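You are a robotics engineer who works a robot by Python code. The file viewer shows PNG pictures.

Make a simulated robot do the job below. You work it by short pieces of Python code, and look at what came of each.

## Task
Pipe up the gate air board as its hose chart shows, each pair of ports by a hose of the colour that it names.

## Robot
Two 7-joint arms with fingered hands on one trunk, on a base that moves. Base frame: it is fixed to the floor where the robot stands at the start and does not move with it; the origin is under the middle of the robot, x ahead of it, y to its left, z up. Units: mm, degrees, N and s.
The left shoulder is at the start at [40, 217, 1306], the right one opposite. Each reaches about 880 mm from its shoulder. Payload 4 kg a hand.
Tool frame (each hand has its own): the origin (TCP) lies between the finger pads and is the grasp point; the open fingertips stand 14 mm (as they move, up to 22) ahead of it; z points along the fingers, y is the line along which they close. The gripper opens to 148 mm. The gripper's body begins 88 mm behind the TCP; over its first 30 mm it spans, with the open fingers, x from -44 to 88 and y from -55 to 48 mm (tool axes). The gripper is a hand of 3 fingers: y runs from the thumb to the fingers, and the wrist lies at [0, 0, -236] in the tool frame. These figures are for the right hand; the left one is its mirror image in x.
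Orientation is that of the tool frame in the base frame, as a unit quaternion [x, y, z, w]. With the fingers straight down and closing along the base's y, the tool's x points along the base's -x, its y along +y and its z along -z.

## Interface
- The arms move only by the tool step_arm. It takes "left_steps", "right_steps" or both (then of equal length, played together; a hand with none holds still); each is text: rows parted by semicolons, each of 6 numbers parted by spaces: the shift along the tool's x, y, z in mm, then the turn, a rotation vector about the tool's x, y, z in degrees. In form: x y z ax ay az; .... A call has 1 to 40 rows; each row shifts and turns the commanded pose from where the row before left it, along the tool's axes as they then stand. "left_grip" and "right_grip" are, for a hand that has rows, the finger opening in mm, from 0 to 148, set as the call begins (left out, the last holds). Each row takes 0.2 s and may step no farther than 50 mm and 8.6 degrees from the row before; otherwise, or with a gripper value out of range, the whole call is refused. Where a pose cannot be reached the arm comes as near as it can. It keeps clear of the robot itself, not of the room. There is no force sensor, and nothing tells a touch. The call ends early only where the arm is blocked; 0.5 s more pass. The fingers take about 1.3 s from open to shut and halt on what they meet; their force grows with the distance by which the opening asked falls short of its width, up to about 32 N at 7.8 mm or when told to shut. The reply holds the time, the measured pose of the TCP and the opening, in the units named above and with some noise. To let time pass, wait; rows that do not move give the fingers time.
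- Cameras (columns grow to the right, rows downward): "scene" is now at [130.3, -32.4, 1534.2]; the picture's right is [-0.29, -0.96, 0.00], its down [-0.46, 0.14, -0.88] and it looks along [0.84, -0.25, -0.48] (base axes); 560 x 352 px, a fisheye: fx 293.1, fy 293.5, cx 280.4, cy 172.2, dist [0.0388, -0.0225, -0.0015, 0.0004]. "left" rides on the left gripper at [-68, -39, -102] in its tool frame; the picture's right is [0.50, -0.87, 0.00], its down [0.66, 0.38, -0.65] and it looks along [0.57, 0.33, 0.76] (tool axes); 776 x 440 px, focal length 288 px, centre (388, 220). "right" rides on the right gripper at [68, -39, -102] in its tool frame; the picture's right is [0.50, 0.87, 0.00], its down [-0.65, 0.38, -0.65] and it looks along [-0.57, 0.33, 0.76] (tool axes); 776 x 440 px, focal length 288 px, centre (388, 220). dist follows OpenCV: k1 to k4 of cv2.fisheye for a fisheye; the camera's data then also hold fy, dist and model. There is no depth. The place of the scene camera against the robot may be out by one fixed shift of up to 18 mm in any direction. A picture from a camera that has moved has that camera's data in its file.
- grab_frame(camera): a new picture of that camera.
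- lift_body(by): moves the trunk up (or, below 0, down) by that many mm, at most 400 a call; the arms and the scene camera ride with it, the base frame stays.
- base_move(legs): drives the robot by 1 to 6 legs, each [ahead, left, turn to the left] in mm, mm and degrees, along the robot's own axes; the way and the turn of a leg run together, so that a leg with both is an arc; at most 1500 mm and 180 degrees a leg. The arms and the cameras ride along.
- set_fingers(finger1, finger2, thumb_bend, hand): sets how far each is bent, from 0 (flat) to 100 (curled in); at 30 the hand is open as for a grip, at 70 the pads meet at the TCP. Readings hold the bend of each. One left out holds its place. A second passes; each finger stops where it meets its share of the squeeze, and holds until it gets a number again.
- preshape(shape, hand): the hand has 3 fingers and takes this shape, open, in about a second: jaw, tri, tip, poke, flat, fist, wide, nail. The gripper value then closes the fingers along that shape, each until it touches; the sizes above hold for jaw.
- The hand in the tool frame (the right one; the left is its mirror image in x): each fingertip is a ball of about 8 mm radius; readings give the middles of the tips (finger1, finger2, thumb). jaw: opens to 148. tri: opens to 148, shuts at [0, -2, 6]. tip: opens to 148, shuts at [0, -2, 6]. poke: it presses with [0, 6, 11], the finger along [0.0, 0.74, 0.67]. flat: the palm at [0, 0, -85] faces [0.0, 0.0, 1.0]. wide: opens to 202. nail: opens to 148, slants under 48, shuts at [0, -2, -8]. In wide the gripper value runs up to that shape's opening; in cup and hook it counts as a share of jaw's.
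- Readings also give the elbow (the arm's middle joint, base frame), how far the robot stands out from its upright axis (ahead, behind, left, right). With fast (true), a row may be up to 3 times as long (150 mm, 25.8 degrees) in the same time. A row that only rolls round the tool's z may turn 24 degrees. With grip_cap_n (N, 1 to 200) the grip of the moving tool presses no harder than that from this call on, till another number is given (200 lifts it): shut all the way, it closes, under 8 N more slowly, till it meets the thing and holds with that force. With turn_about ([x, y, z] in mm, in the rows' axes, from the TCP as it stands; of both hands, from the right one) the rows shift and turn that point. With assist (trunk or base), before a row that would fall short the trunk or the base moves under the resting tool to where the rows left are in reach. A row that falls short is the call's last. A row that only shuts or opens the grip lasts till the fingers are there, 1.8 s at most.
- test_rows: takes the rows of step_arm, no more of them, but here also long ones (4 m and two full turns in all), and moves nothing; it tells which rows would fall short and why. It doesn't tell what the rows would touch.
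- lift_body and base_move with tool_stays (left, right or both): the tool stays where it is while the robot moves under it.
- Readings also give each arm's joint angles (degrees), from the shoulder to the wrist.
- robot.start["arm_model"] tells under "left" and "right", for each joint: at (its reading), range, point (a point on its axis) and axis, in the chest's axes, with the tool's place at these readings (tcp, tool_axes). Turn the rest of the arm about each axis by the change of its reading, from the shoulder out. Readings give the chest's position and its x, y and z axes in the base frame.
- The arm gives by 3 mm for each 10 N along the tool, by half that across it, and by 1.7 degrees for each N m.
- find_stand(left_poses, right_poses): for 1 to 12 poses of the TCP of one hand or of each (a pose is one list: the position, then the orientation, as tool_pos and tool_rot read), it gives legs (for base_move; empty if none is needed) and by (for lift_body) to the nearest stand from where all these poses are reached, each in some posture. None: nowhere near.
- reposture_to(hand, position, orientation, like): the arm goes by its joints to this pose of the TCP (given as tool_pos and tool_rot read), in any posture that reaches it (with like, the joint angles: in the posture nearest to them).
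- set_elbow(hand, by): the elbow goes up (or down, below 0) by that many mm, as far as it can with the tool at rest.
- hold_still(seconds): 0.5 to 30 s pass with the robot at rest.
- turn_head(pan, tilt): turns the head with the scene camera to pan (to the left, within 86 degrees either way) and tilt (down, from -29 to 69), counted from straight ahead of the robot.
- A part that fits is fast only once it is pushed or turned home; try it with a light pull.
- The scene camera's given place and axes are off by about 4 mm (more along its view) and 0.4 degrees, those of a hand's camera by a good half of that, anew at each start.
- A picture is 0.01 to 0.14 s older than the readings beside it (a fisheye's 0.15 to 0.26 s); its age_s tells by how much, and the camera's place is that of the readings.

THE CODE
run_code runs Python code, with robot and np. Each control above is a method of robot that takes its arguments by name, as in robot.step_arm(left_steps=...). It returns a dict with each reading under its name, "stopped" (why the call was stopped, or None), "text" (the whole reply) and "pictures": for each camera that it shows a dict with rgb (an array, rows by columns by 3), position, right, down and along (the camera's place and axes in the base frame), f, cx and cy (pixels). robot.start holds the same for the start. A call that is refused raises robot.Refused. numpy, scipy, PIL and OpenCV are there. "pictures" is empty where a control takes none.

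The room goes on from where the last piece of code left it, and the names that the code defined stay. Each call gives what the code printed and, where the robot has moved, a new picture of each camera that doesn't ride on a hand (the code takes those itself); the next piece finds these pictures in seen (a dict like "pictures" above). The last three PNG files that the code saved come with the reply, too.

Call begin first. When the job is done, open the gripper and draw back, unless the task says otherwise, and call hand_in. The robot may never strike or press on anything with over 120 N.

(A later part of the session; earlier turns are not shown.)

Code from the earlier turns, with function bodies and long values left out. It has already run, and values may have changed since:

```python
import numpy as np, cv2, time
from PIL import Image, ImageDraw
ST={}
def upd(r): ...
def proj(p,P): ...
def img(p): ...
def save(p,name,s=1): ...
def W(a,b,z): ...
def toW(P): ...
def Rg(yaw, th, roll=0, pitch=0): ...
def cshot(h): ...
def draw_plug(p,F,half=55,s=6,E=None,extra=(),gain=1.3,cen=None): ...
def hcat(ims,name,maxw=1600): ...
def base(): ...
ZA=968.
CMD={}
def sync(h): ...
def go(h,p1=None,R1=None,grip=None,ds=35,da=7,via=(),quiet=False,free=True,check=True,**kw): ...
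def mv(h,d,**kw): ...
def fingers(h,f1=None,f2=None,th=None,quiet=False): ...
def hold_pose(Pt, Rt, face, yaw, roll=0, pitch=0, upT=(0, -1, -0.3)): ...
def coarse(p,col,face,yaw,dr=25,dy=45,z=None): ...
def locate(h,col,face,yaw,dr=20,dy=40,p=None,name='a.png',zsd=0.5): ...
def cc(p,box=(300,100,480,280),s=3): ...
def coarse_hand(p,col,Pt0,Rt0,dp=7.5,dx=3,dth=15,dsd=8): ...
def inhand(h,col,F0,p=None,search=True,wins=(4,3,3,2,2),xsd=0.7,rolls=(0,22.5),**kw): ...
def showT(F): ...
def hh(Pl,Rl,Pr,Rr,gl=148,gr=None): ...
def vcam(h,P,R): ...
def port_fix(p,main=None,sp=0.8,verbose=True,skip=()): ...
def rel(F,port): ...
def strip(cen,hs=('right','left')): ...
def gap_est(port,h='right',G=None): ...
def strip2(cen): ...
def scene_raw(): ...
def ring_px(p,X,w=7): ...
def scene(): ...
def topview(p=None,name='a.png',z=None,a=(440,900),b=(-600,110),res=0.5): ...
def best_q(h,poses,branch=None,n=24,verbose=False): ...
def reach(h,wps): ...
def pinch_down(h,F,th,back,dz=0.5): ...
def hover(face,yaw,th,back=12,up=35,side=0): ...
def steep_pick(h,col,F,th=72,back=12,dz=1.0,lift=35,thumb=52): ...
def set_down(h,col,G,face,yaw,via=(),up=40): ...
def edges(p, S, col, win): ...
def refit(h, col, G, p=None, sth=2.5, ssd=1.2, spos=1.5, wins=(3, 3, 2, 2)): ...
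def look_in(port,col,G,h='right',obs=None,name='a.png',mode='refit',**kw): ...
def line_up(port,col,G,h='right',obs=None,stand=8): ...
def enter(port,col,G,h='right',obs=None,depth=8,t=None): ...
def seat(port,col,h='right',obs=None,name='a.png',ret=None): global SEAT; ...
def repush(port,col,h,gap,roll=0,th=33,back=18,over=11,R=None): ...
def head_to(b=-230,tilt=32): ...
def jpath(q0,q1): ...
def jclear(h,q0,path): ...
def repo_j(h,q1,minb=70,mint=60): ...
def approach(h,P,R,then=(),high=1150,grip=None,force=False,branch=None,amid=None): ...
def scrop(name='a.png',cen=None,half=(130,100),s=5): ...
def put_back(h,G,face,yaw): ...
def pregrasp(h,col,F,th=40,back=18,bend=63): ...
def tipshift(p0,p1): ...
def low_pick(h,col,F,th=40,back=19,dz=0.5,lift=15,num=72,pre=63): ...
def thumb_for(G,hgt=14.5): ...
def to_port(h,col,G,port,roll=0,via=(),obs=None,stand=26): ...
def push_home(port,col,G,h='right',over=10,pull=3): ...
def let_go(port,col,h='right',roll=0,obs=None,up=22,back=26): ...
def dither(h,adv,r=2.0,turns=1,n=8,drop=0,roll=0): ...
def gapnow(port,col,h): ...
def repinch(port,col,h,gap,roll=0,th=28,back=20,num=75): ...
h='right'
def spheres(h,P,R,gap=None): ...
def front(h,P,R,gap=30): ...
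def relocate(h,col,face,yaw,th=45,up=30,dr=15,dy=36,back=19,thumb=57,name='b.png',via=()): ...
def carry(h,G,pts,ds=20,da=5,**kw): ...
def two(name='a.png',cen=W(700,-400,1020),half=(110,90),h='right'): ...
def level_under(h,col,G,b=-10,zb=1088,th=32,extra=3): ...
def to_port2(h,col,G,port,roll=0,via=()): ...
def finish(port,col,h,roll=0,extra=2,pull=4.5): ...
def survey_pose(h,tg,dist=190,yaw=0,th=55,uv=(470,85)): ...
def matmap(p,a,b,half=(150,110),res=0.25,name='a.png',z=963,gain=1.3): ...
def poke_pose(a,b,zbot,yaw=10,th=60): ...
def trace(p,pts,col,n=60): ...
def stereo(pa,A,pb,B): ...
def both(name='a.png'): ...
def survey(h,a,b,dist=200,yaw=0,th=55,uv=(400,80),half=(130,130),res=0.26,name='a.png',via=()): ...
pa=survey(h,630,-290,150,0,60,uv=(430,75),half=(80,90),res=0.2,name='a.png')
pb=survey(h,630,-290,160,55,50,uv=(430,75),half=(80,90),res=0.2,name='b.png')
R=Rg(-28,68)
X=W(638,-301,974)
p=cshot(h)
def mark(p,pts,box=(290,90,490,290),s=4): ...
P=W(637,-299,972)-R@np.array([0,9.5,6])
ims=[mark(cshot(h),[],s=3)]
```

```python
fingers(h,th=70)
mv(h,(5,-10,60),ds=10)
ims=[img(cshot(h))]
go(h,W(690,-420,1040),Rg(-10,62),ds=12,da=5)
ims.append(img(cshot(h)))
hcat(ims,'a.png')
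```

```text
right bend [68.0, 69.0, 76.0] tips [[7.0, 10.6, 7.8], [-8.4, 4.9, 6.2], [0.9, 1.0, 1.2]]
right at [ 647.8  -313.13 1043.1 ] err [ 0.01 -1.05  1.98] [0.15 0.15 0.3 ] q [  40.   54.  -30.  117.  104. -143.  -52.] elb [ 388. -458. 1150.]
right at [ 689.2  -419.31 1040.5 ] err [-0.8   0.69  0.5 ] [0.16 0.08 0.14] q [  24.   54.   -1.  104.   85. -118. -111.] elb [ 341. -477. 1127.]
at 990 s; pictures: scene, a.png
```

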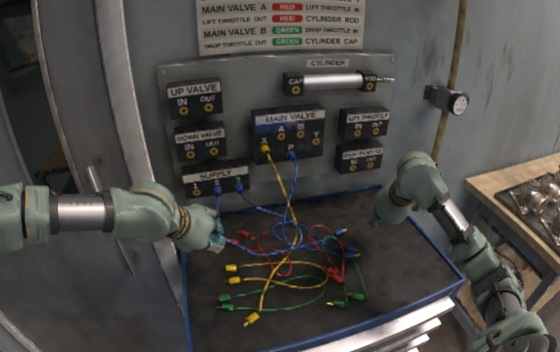

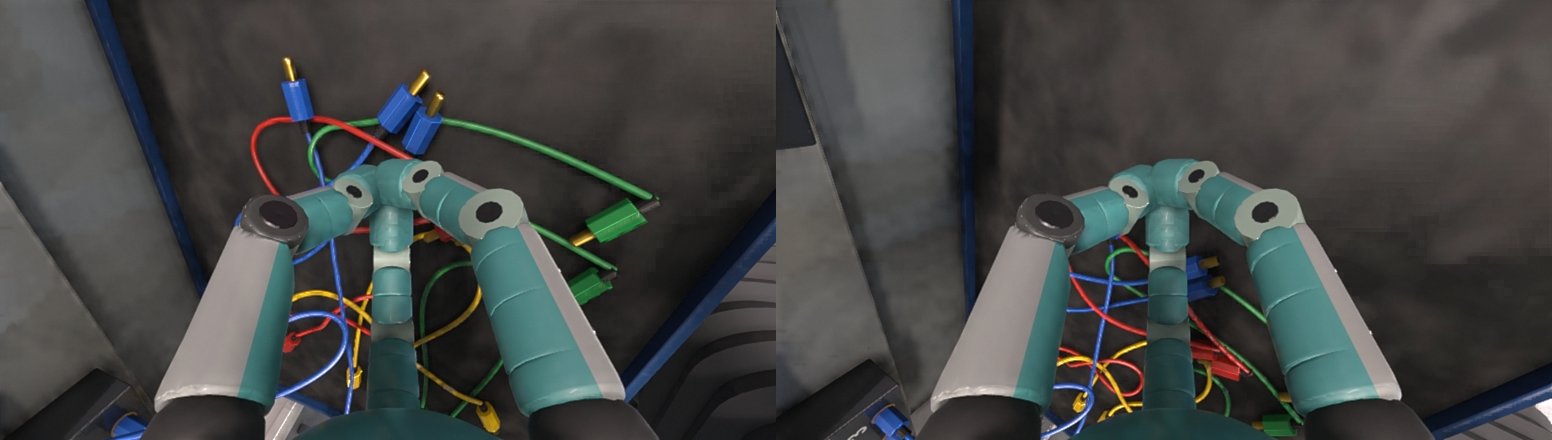

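```python
R=Rg(-28,68); P=W(637,-299,972)-R@np.array([0,9.5,6])
fingers(h,64,64,56,quiet=True)
go(h,P+[0,0,32],R,ds=20,da=6)
ims=[mark(cshot(h),[W(638,-301,z) for z in(962,972,982,992)],s=3)]
go(h,P+[0,0,18],R,ds=8,quiet=True)
ims.append(mark(cshot(h),[W(638,-301,z) for z in(962,972,982,992)],s=3))
hcat(ims,'a.png')
```

```text
right at [ 642.41 -302.23 1013.4 ] err [-0.39 -0.15  0.28] [-0.27  0.31  0.05] q [  36.   51.  -29.  117.   98. -141.  -53.] elb [ 383. -448. 1133.]
at 994 s; pictures: scene, a.png
```

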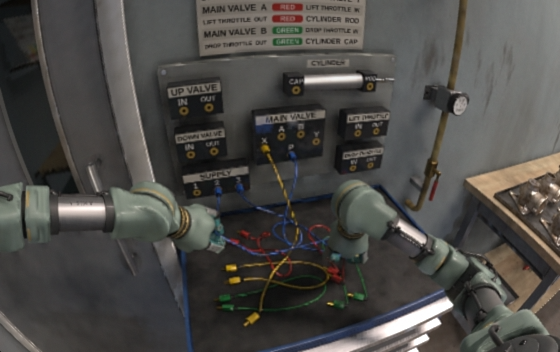

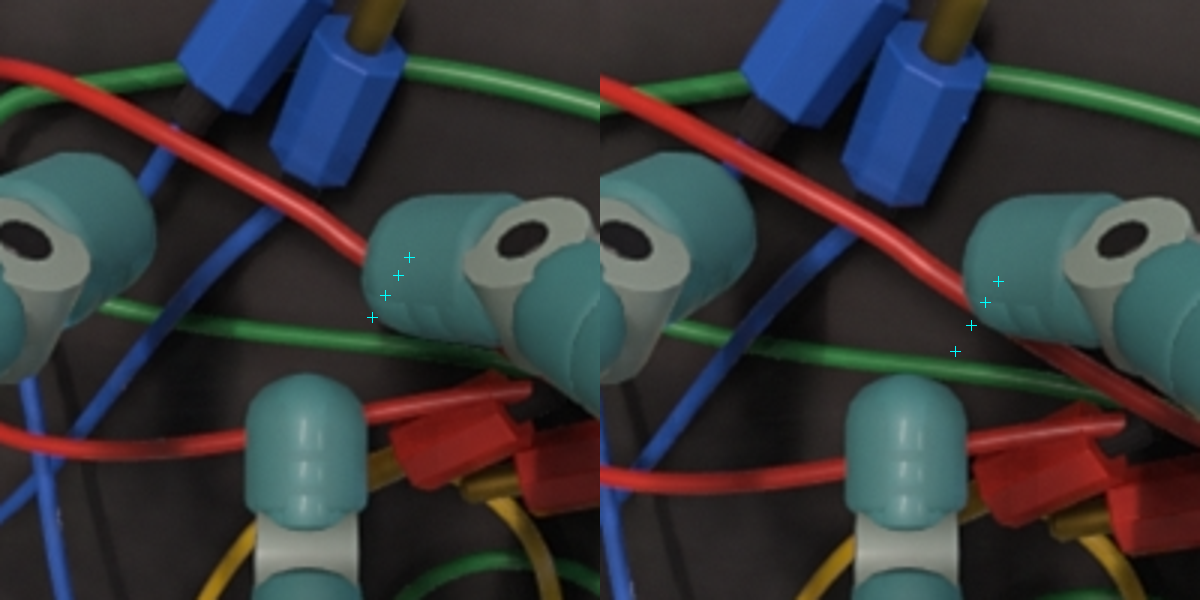

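```python
go(h,P+W(0,-1,-1),R,ds=6,free=False)
fingers(h,74,74)
ims=[mark(cshot(h),[],s=2)]
mv(h,(3,-8,45),ds=8)
ims.append(mark(cshot(h),[],s=2))
hcat(ims+[img(cshot(h))],'a.png')
```

```text
right at [ 642.01 -303.58  980.2 ] err [-0.78 -0.5   0.08] [ 0.29 -0.35  0.02] q [  29.   48.  -24.  115.   88. -136.  -60.] elb [ 367. -438. 1101.]
right bend [71.0, 71.0, 56.0] tips [[7.1, 2.7, 4.0], [-6.7, 2.8, 4.7], [-0.1, -33.7, 5.6]]
right at [ 645.76 -309.82 1024.5 ] err [-0.03  1.26 -0.62] [ 0.37 -0.27  0.21] q [  36.   52.  -27.  117.   99. -141.  -54.] elb [ 382. -452. 1136.]
at 1000 s; pictures: scene, a.png
```

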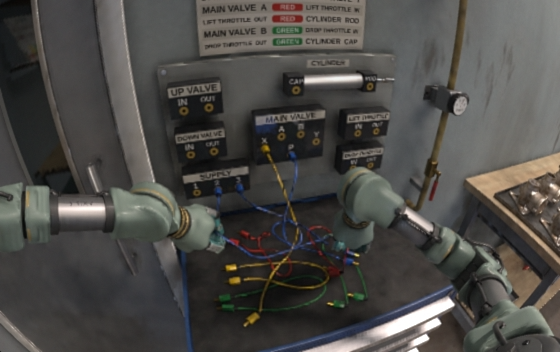

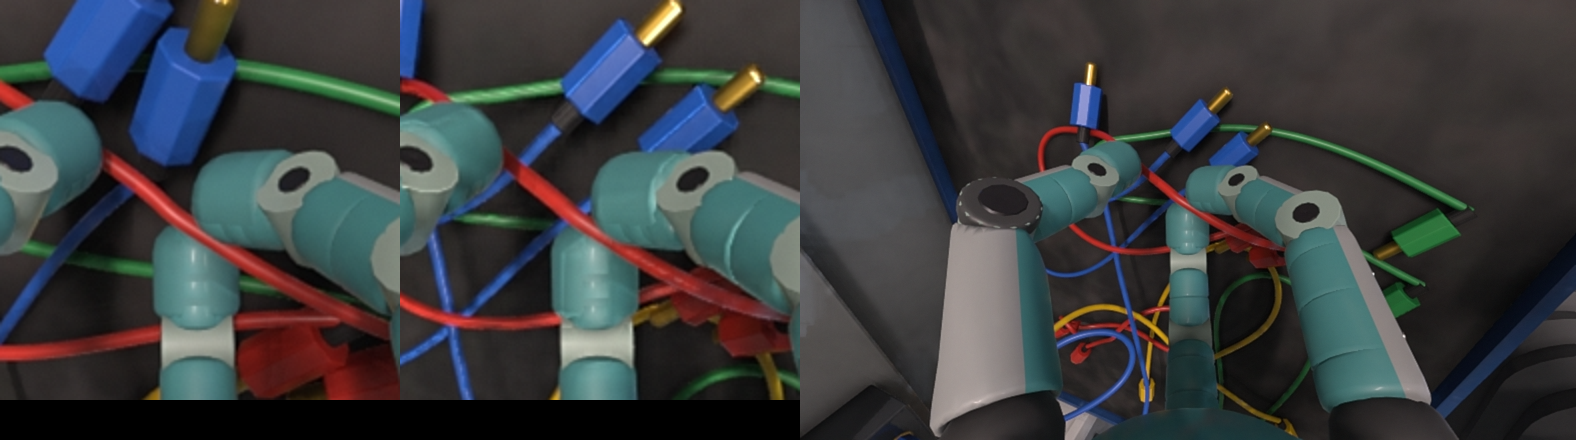

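```python
go(h,W(660,-350,1060),Rg(-15,60),ds=10,da=5)
ims=[img(cshot(h))]
go(h,W(690,-420,1050),Rg(10,55),ds=10,da=5)
ims.append(img(cshot(h)))
hcat(ims,'a.png'); scrop('b.png',W(690,-330,990),half=(90,65),s=6)
```

```text
right at [ 660.8  -350.16 1061.8 ] err [ 0.8  -0.16  1.8 ] [-0.09  0.   -0.11] q [  28.   54.  -11.  119.   91. -133.  -82.] elb [ 354. -472. 1129.]
right at [ 689.1 -419.8 1049.8] err [-0.9  0.2 -0.2] [ 0.   -0.04 -0.1 ] q [  16.   51.   13.  104.   87. -109. -142.] elb [ 312. -476. 1102.]
at 1006 s; pictures: scene, a.png, b.png
```

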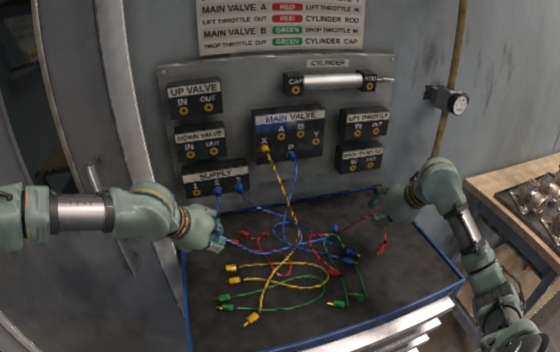

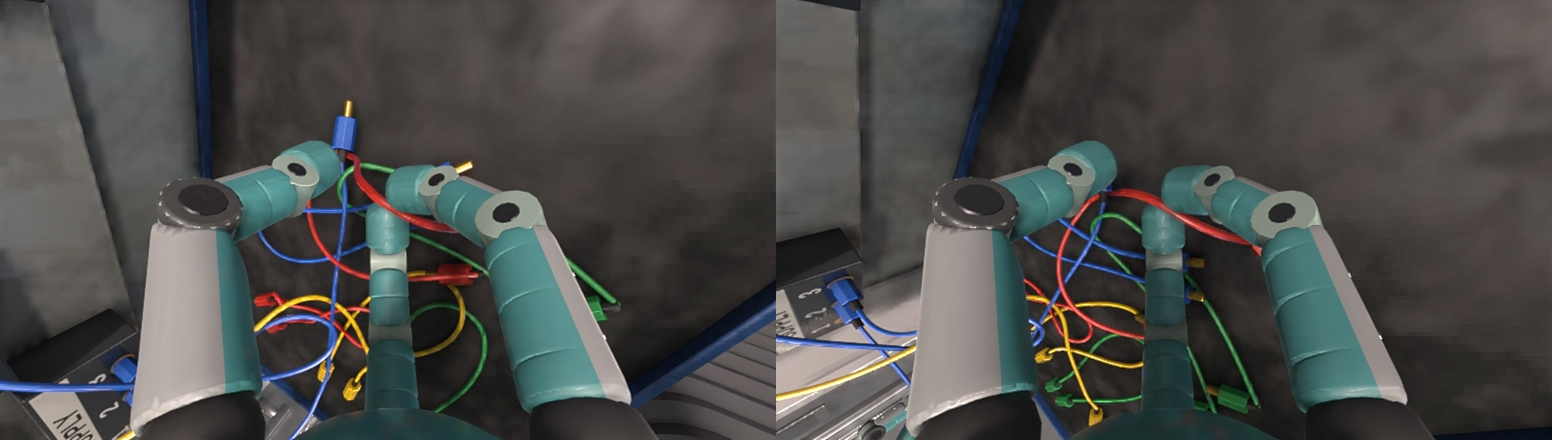

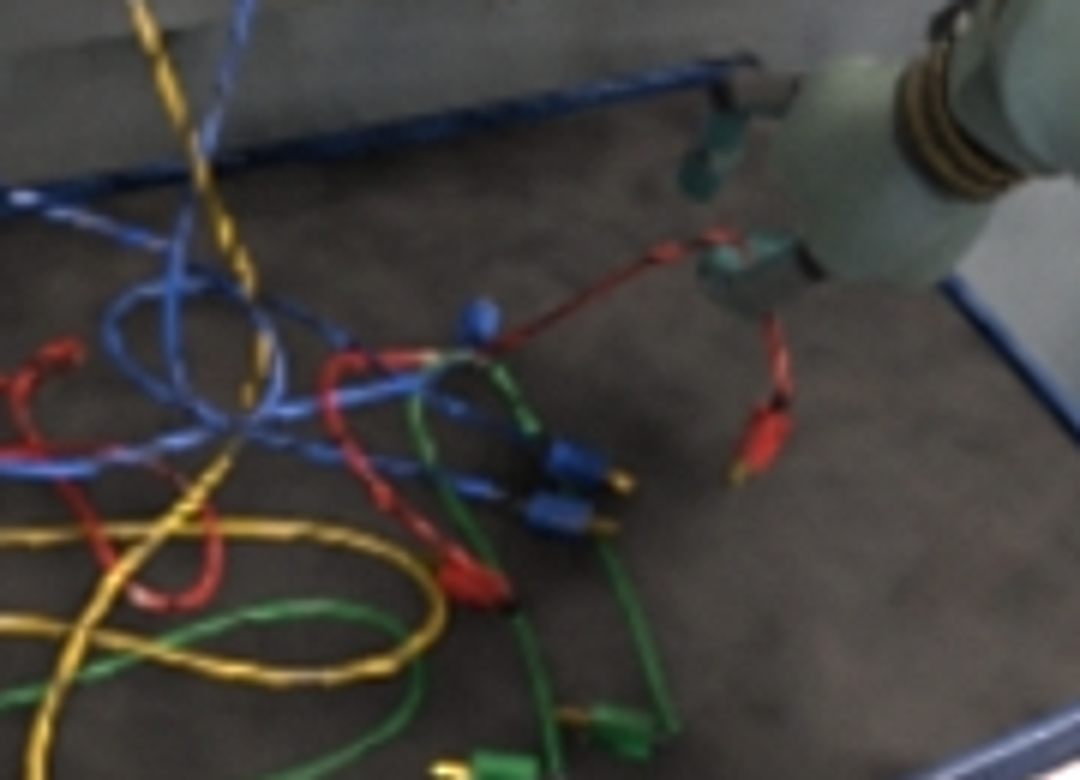

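```python
R=Rg(0,48)
print(front(h,W(800,-410,1020),R,14))
go(h,W(800,-410,1020),R,via=[(W(750,-440,1030),Rg(0,50))],ds=10,da=5)
save(cshot(h),'a.png',1.6); scrop('b.png',W(720,-330,990),half=(90,65),s=6)
```

```text
{'hi': 823.2, 'lo': 829.1}
right at [ 800.5  -409.33 1018.2 ] err [ 0.5   0.67 -1.8 ] [-0.05  0.16  0.09] q [  31.   38.    6.   86.   60.  -94. -151.] elb [ 386. -397. 1080.]
at 1010 s; pictures: scene, a.png, b.png
```

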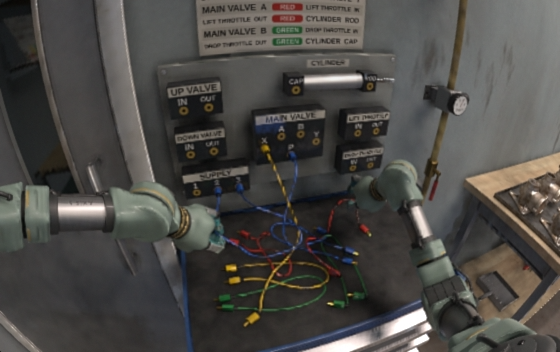

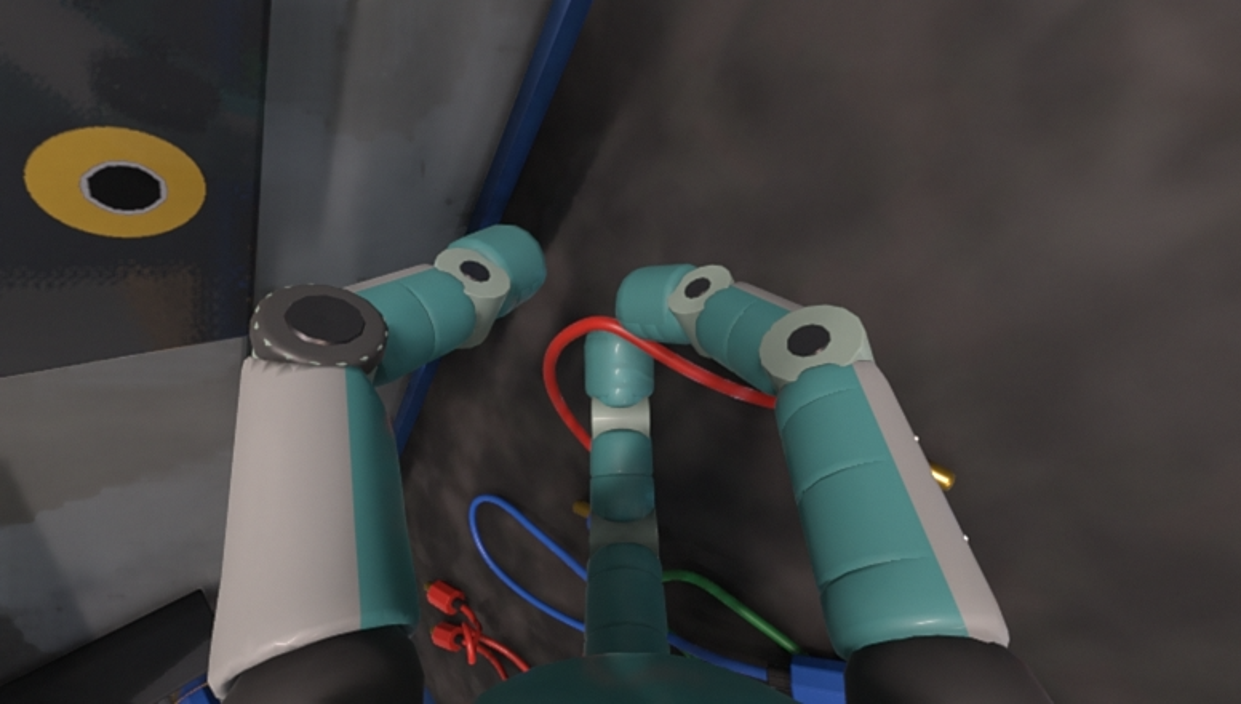

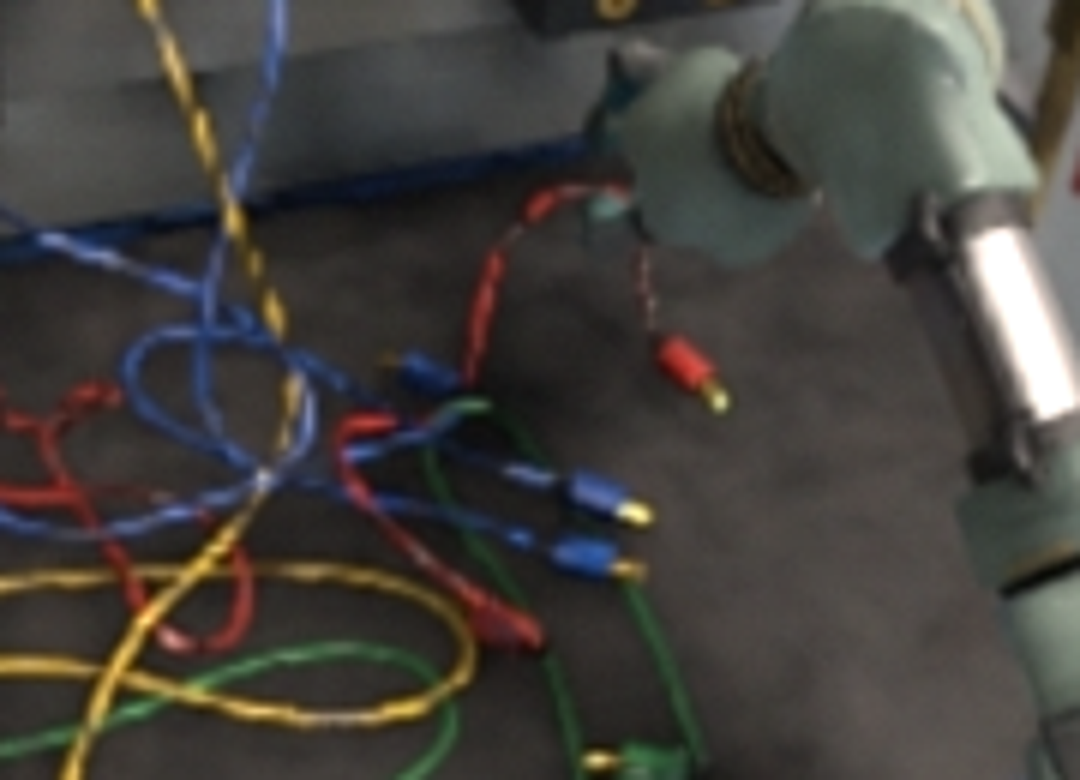

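```python
go(h,W(810,-470,1000),Rg(0,48),ds=10,da=5)
mv(h,(0,0,-12),ds=6,quiet=True)
fingers(h,60,60,57,quiet=True)
mv(h,(-10,0,70),ds=15,quiet=True)
p=survey(h,730,-310,170,0,55,uv=(440,90),half=(110,110),res=0.22)
```

```text
right at [ 810.22 -469.8   999.5 ] err [ 0.22  0.2  -0.5 ] [0.03 0.23 0.12] q [  32.   41.    8.   73.   62.  -85. -164.] elb [ 385. -415. 1094.]
right at [ 703.09 -269.01 1016.8 ] err [-0.42  0.64  0.6 ] [ 0.2  -0.45 -0.16] q [  25.   32.   -4.  115.   69. -126. -112.] elb [ 366. -365. 1040.]
at 1019 s; pictures: scene, a.png
```

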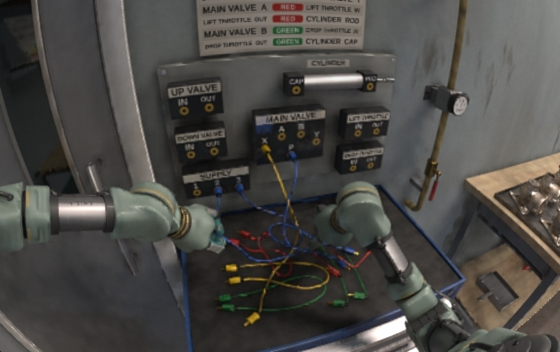

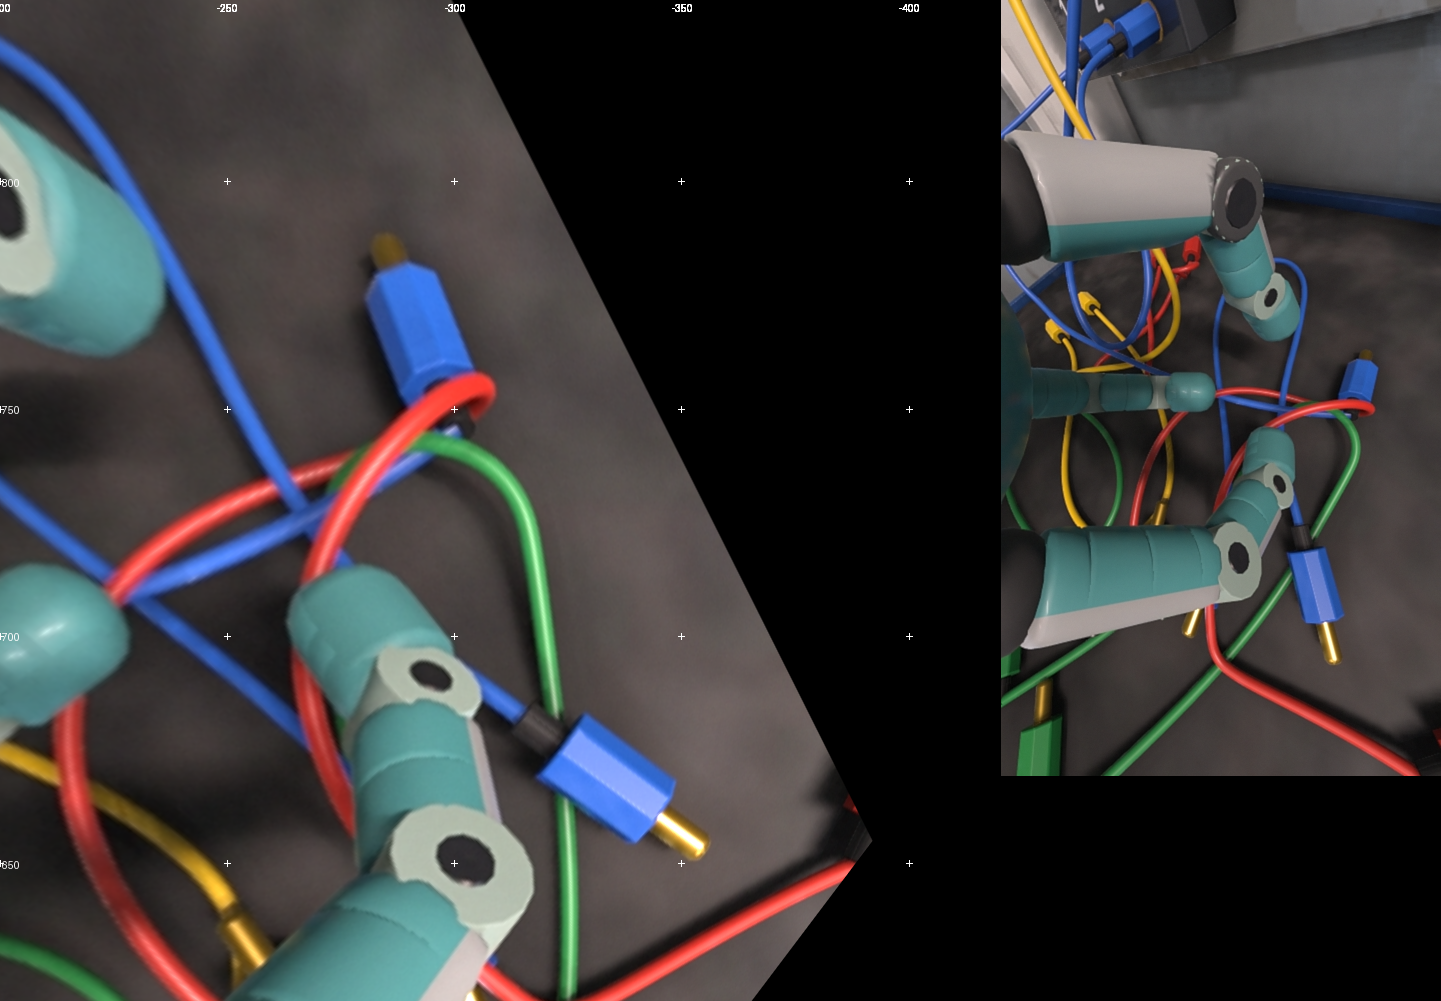

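```python
mv(h,(0,-40,60),ds=15,quiet=True)
upd(robot.set_elbow(hand=h,by=150)); sync(h)
go(h,W(640,-470,1130),Rg(0,50))
p=scene(); topview(p)
```

```text
right at [ 639.72 -470.12 1128.  ] err [-0.28 -0.12 -2.  ] [-0.04 -0.01  0.36] q [  44.  100.  -50.  115.   86.  -56. -128.] elb [ 223. -566. 1346.]
at 1024 s; pictures: scene, a.png
```

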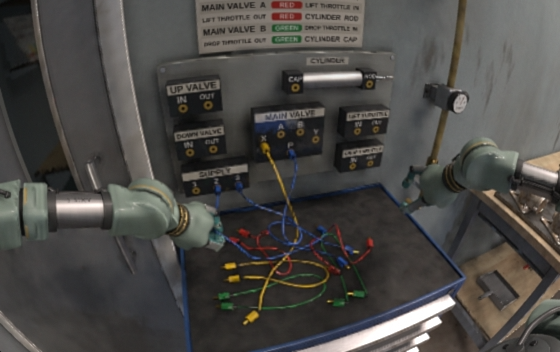

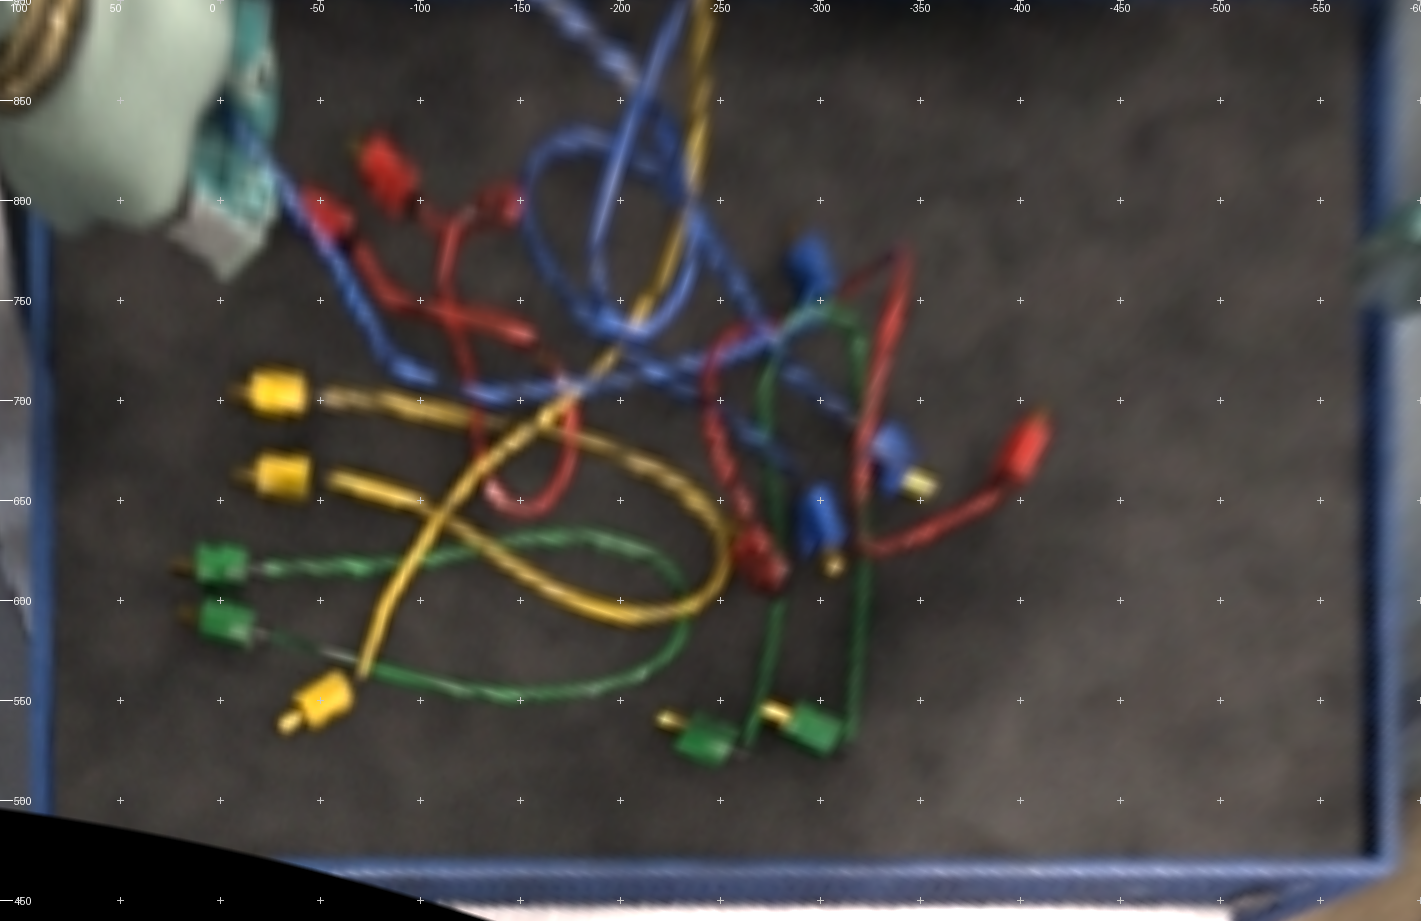

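```python
f0=W(686,-408,ZA)
F=relocate(h,'red',f0,-30,th=60,up=36,dr=12,dy=24,back=12,name='a.png')
G=steep_pick(h,'red',F,th=62,back=14,dz=0.8,lift=45)
```

```text
right at [ 677.25 -412.2  1015.2 ] err [-0.39  0.21  0.25] [0.17 0.16 0.01] q [  46.   71.  -50.  109.   79. -100.  -75.] elb [ 346. -523. 1217.]
score 1.30 face [ 681.09 -402.34  967.99] yaw -25.5 pitch -0.2 n 85 31 med 0.06 inl 1.00 sd [0.09 0.08 0.16 1.59 0.46 0.27]
right at [ 675.37 -399.71  980.7 ] err [ 0.29 -0.24  1.2 ] [-0.09  0.12 -0.03] q [ 42.  70. -50. 108.  75. -94. -80.] elb [ 346. -517. 1209.]
right bend [70.0, 64.0, 53.0] tips [[9.4, 1.4, 6.0], [-16.5, 5.4, 7.6], [0.6, -41.3, 6.1]]
   in tool: face [-4.65 -5.53 14.27] tip [ -6.2  -17.84  20.76] theta 62.2 side -6.4 pinch [-12.4   -0.52   2.01] n 62 40 med 0.10 sd [0.15 0.19 0.37 1.76 0.61 0.36]
at 1034 s; pictures: scene, a.png, b.png
```

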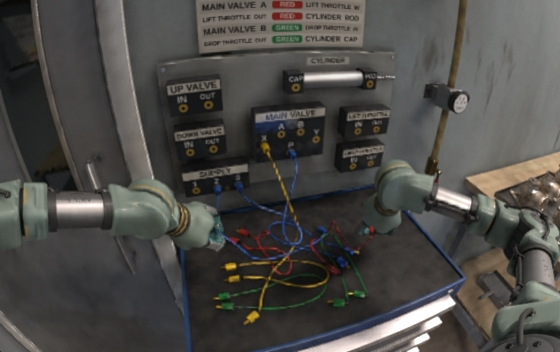

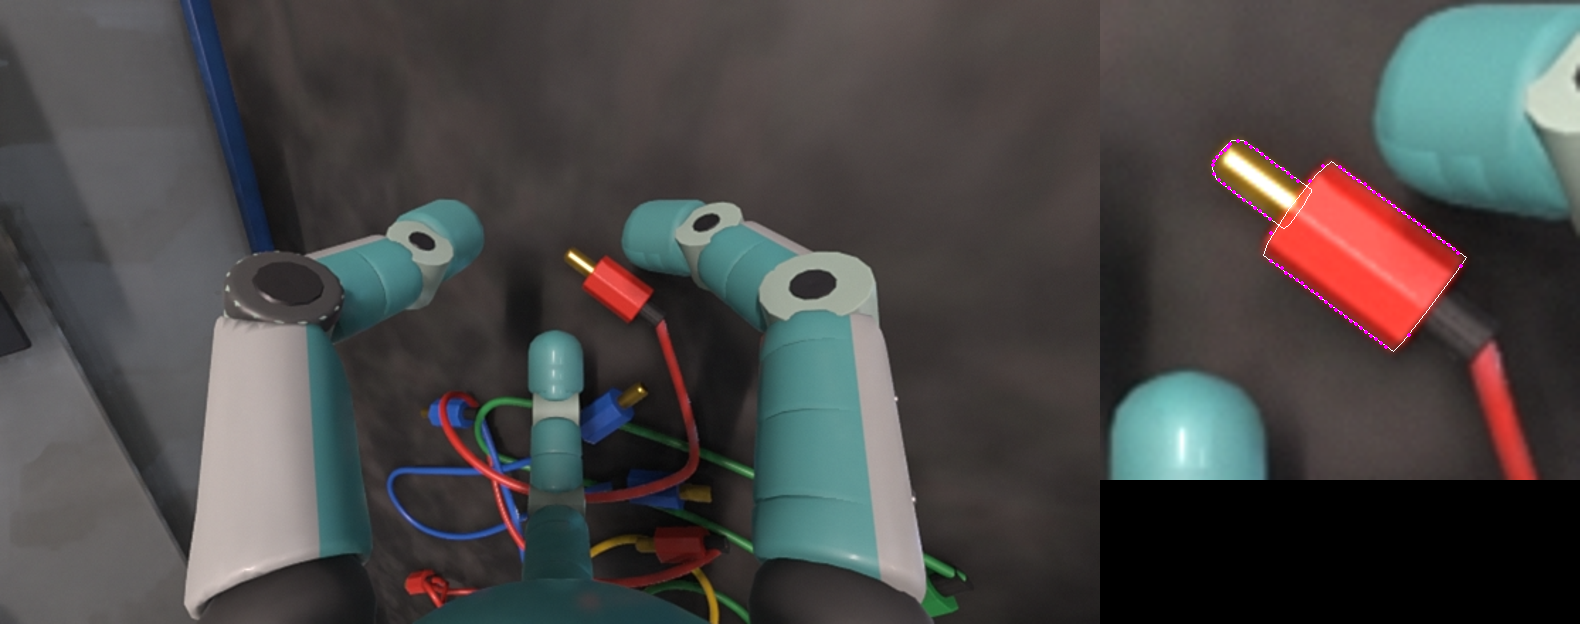

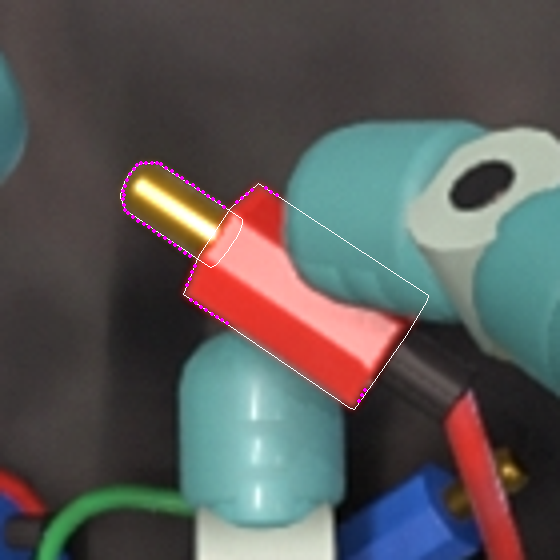

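```python
carry(h,G,[(700,-470,1030,-25),(770,-520,1020,-25),(805,-515,1000,-25)],ds=12)
save(cshot(h),'a.png',1.6); scrop('b.png',W(720,-360,990),half=(90,65),s=6)
```

```text
right at [ 792.79 -511.64 1008.1 ] err [-0.42  0.27 -2.26] [0.18 0.02 0.1 ] q [  59.   55.  -48.   64.   72.  -93. -111.] elb [ 425. -457. 1203.]
at 1038 s; pictures: scene, a.png, b.png
```

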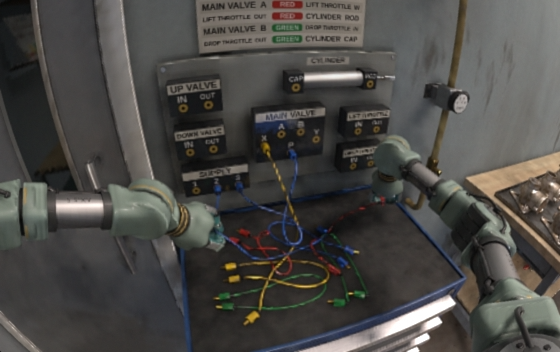

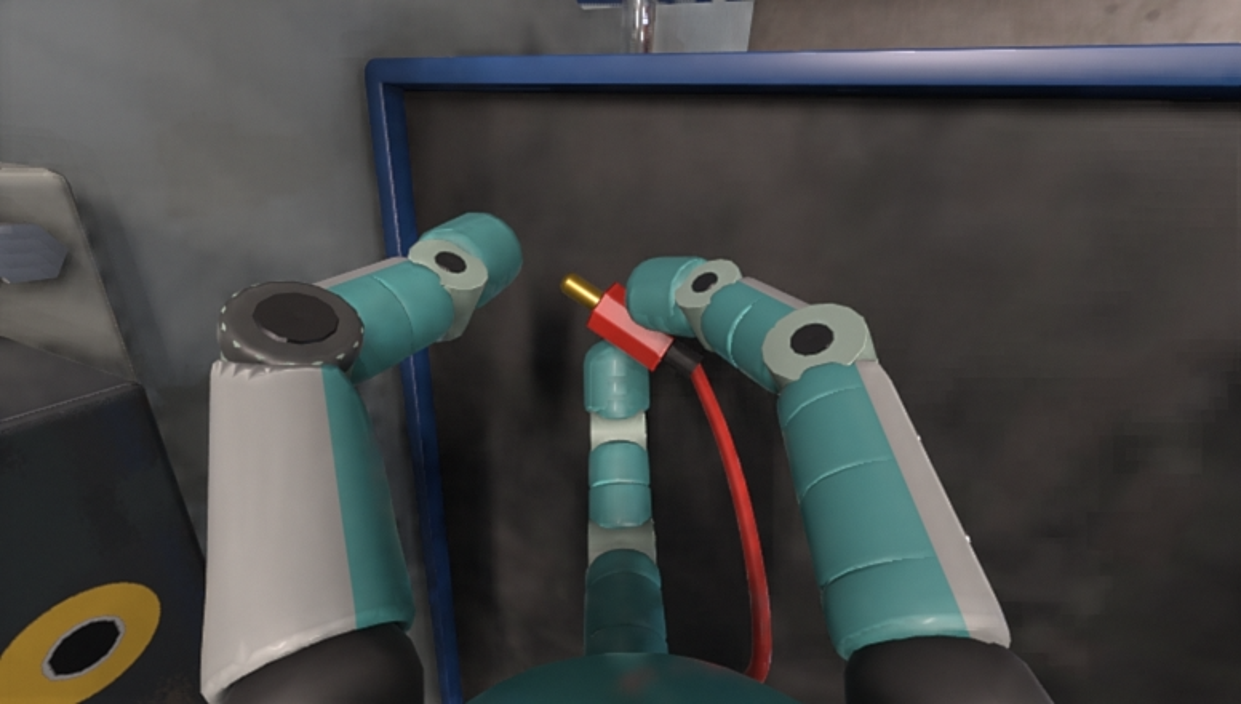

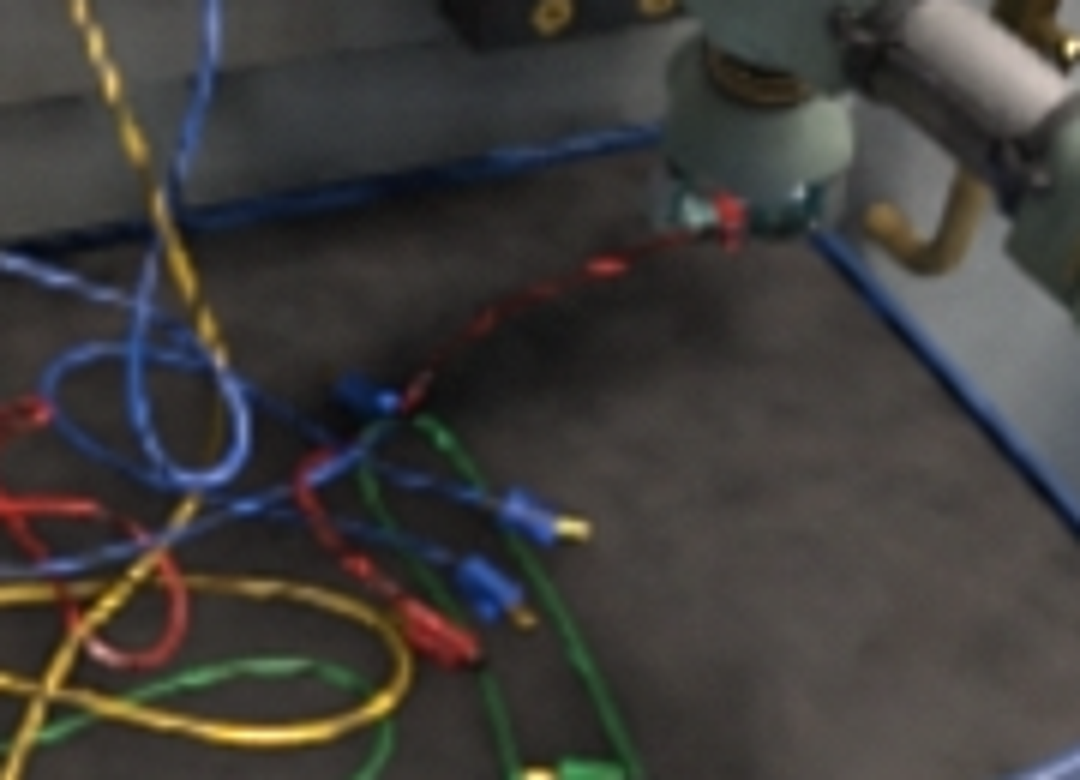

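```python
set_down(h,'red',G,W(812,-505,ZA),-12,up=15)
f0=W(540,-287,ZA)
P,R=hover(f0,70,66,12,36,side=-8)
go(h,W(620,-400,1170),Rg(0,55),via=[(W(760,-490,1060),None)])
Ps,Rs=hover(W(810,-400,ZA),0,62,12,0)
approach(h,P,R,then=[(P-[0,0,36],R),(W(620,-400,1080),Rg(40,66)),(Ps,Rs)],branch=1)
F=locate(h,'green',f0,70,dr=12,dy=24,name=None)
hcat([img(F['pic']).resize((1100,624),Image.BICUBIC),draw_plug(F['pic'],F,60,4,F['E'][0])],'a.png')
```

```text
right at [ 800.41 -505.32  995.2 ] err [0.88 0.66 0.72] [-0.34  0.02  0.02] q [  55.   58.  -44.   61.   79.  -80. -132.] elb [ 408. -469. 1204.]
   in tool: face [-4.39 -5.37 14.35] tip [ -5.87 -17.91  20.41] theta 64.2 side -6.0 pinch [-12.19  -0.63   2.56] n 59 40 med 0.20 sd [0.11 0.21 0.34 1.35 0.5  0.49]
right at [ 621.09 -398.91 1170.5 ] err [1.09 1.09 0.5 ] [-0.06 -0.01  0.  ] q [  52.   92.  -40.  124.   99.  -88. -110.] elb [ 260. -561. 1314.]
right at [ 545.29 -294.63 1013.3 ] err [-0.88 -1.2  -0.86] [-0.05  0.02 -0.06] q [   7.   59.    5.  120.  120. -116. -173.] elb [ 283. -508. 1125.]
score 1.54 face [ 538.52 -285.02  968.  ] yaw 61.4 pitch 0.1 n 71 35 med 0.17 inl 0.94 sd [0.09 0.08 0.16 1.81 0.48 0.36]
at 1051 s; pictures: scene, a.png
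```

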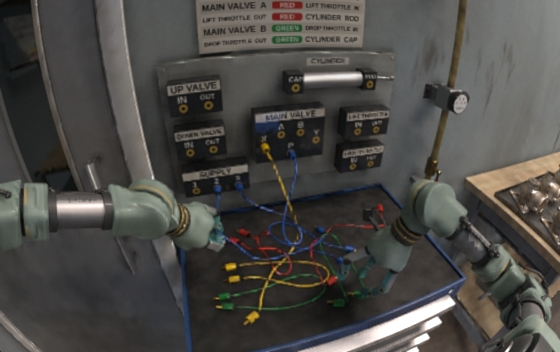

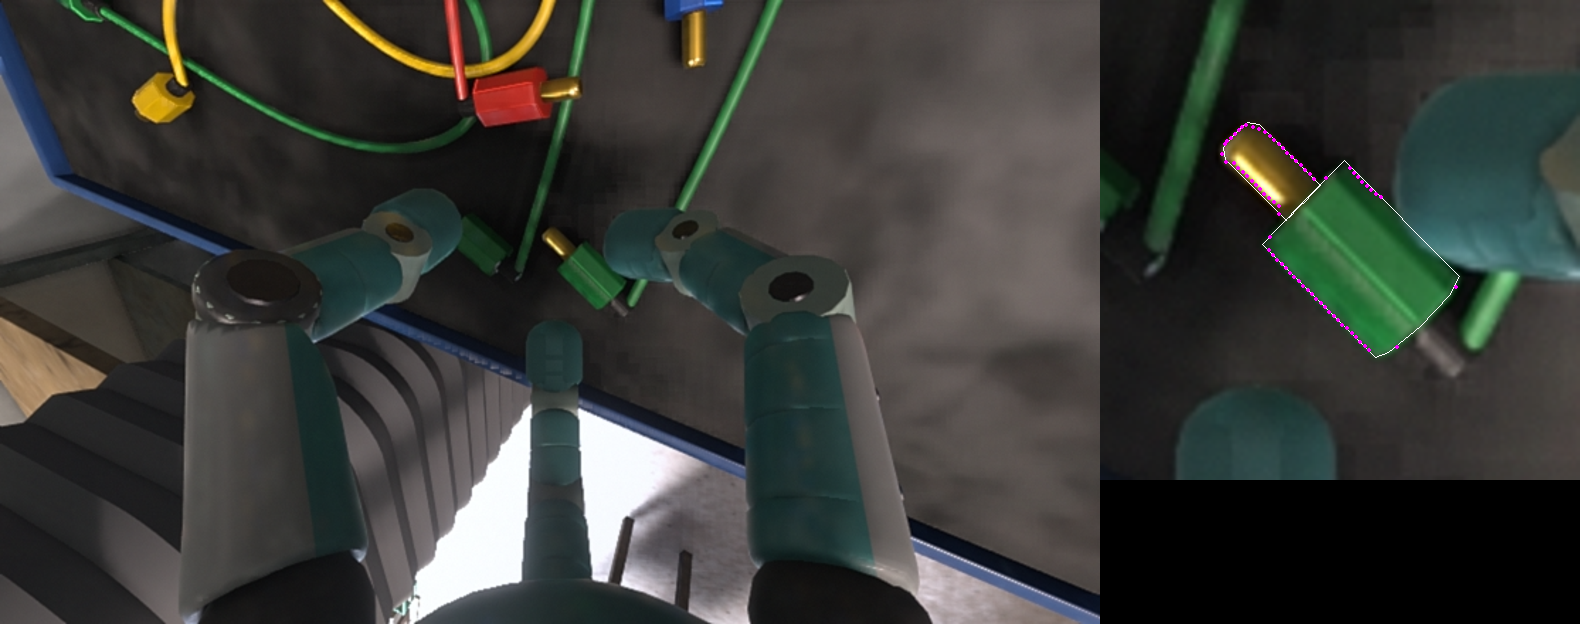

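```python
G=steep_pick(h,'green',F,th=70,back=10,dz=1.0,lift=40)
print(ST['right_joint angles'])
```

```text
right at [ 537.3 -284.8  979.4] err [-0.62  1.31  0.83] [ 0.25  0.27 -0.23] q [   5.   56.    1.  123.  110. -115. -162.] elb [ 273. -499. 1108.]
right bend [64.0, 70.0, 53.0] tips [[16.5, 6.4, 8.7], [-9.3, 0.9, 5.6], [0.6, -41.3, 6.1]]
   in tool: face [ 4.29 -1.77 10.92] tip [  4.34 -14.81  16.01] theta 68.7 side 0.2 pinch [-7.3   0.44  1.68] n 70 46 med 0.16 sd [0.15 0.08 0.27 3.48 0.53 0.75]
[9.7, 61.9, -0.4, 125.2, 116.3, -115.7, -157.4]
at 1058 s; pictures: scene, b.png
```

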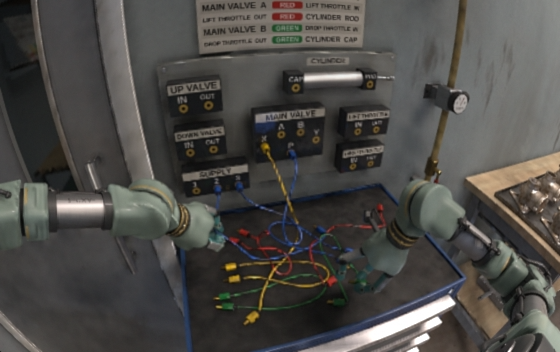

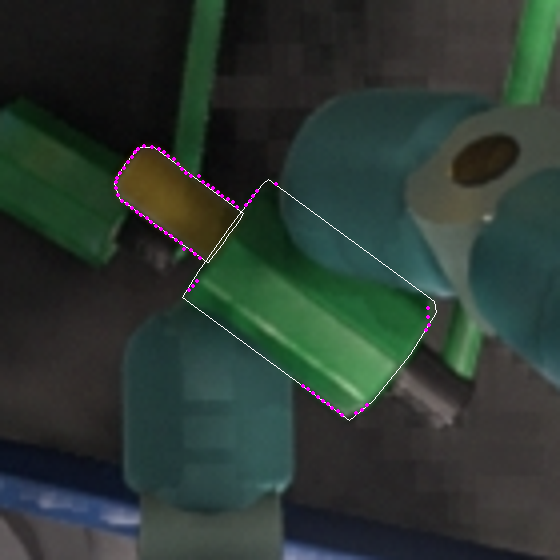

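```python
carry(h,G,[(560,-320,1080,55),(630,-420,1100,20),(720,-440,1090,-5),(790,-400,1060,-10)],ds=12)
print(front(h,*CMD[h],gap=40),ST['right_fingertips'])
save(cshot(h),'a.png',1.6); scrop('b.png',W(720,-330,990),half=(90,65),s=6)
```

```text
right at [ 784.9  -394.97 1068.4 ] err [-0.28 -0.11 -1.15] [-0.47 -0.11  0.16] q [  55.   48.  -25.   76.   86. -120. -116.] elb [ 441. -424. 1180.]
{'hi': 830.3, 'lo': 787.0} [[18.1, 5.5, 7.9], [-9.4, 3.3, 5.4], [0.6, -41.3, 6.1]]
at 1065 s; pictures: scene, a.png, b.png
```

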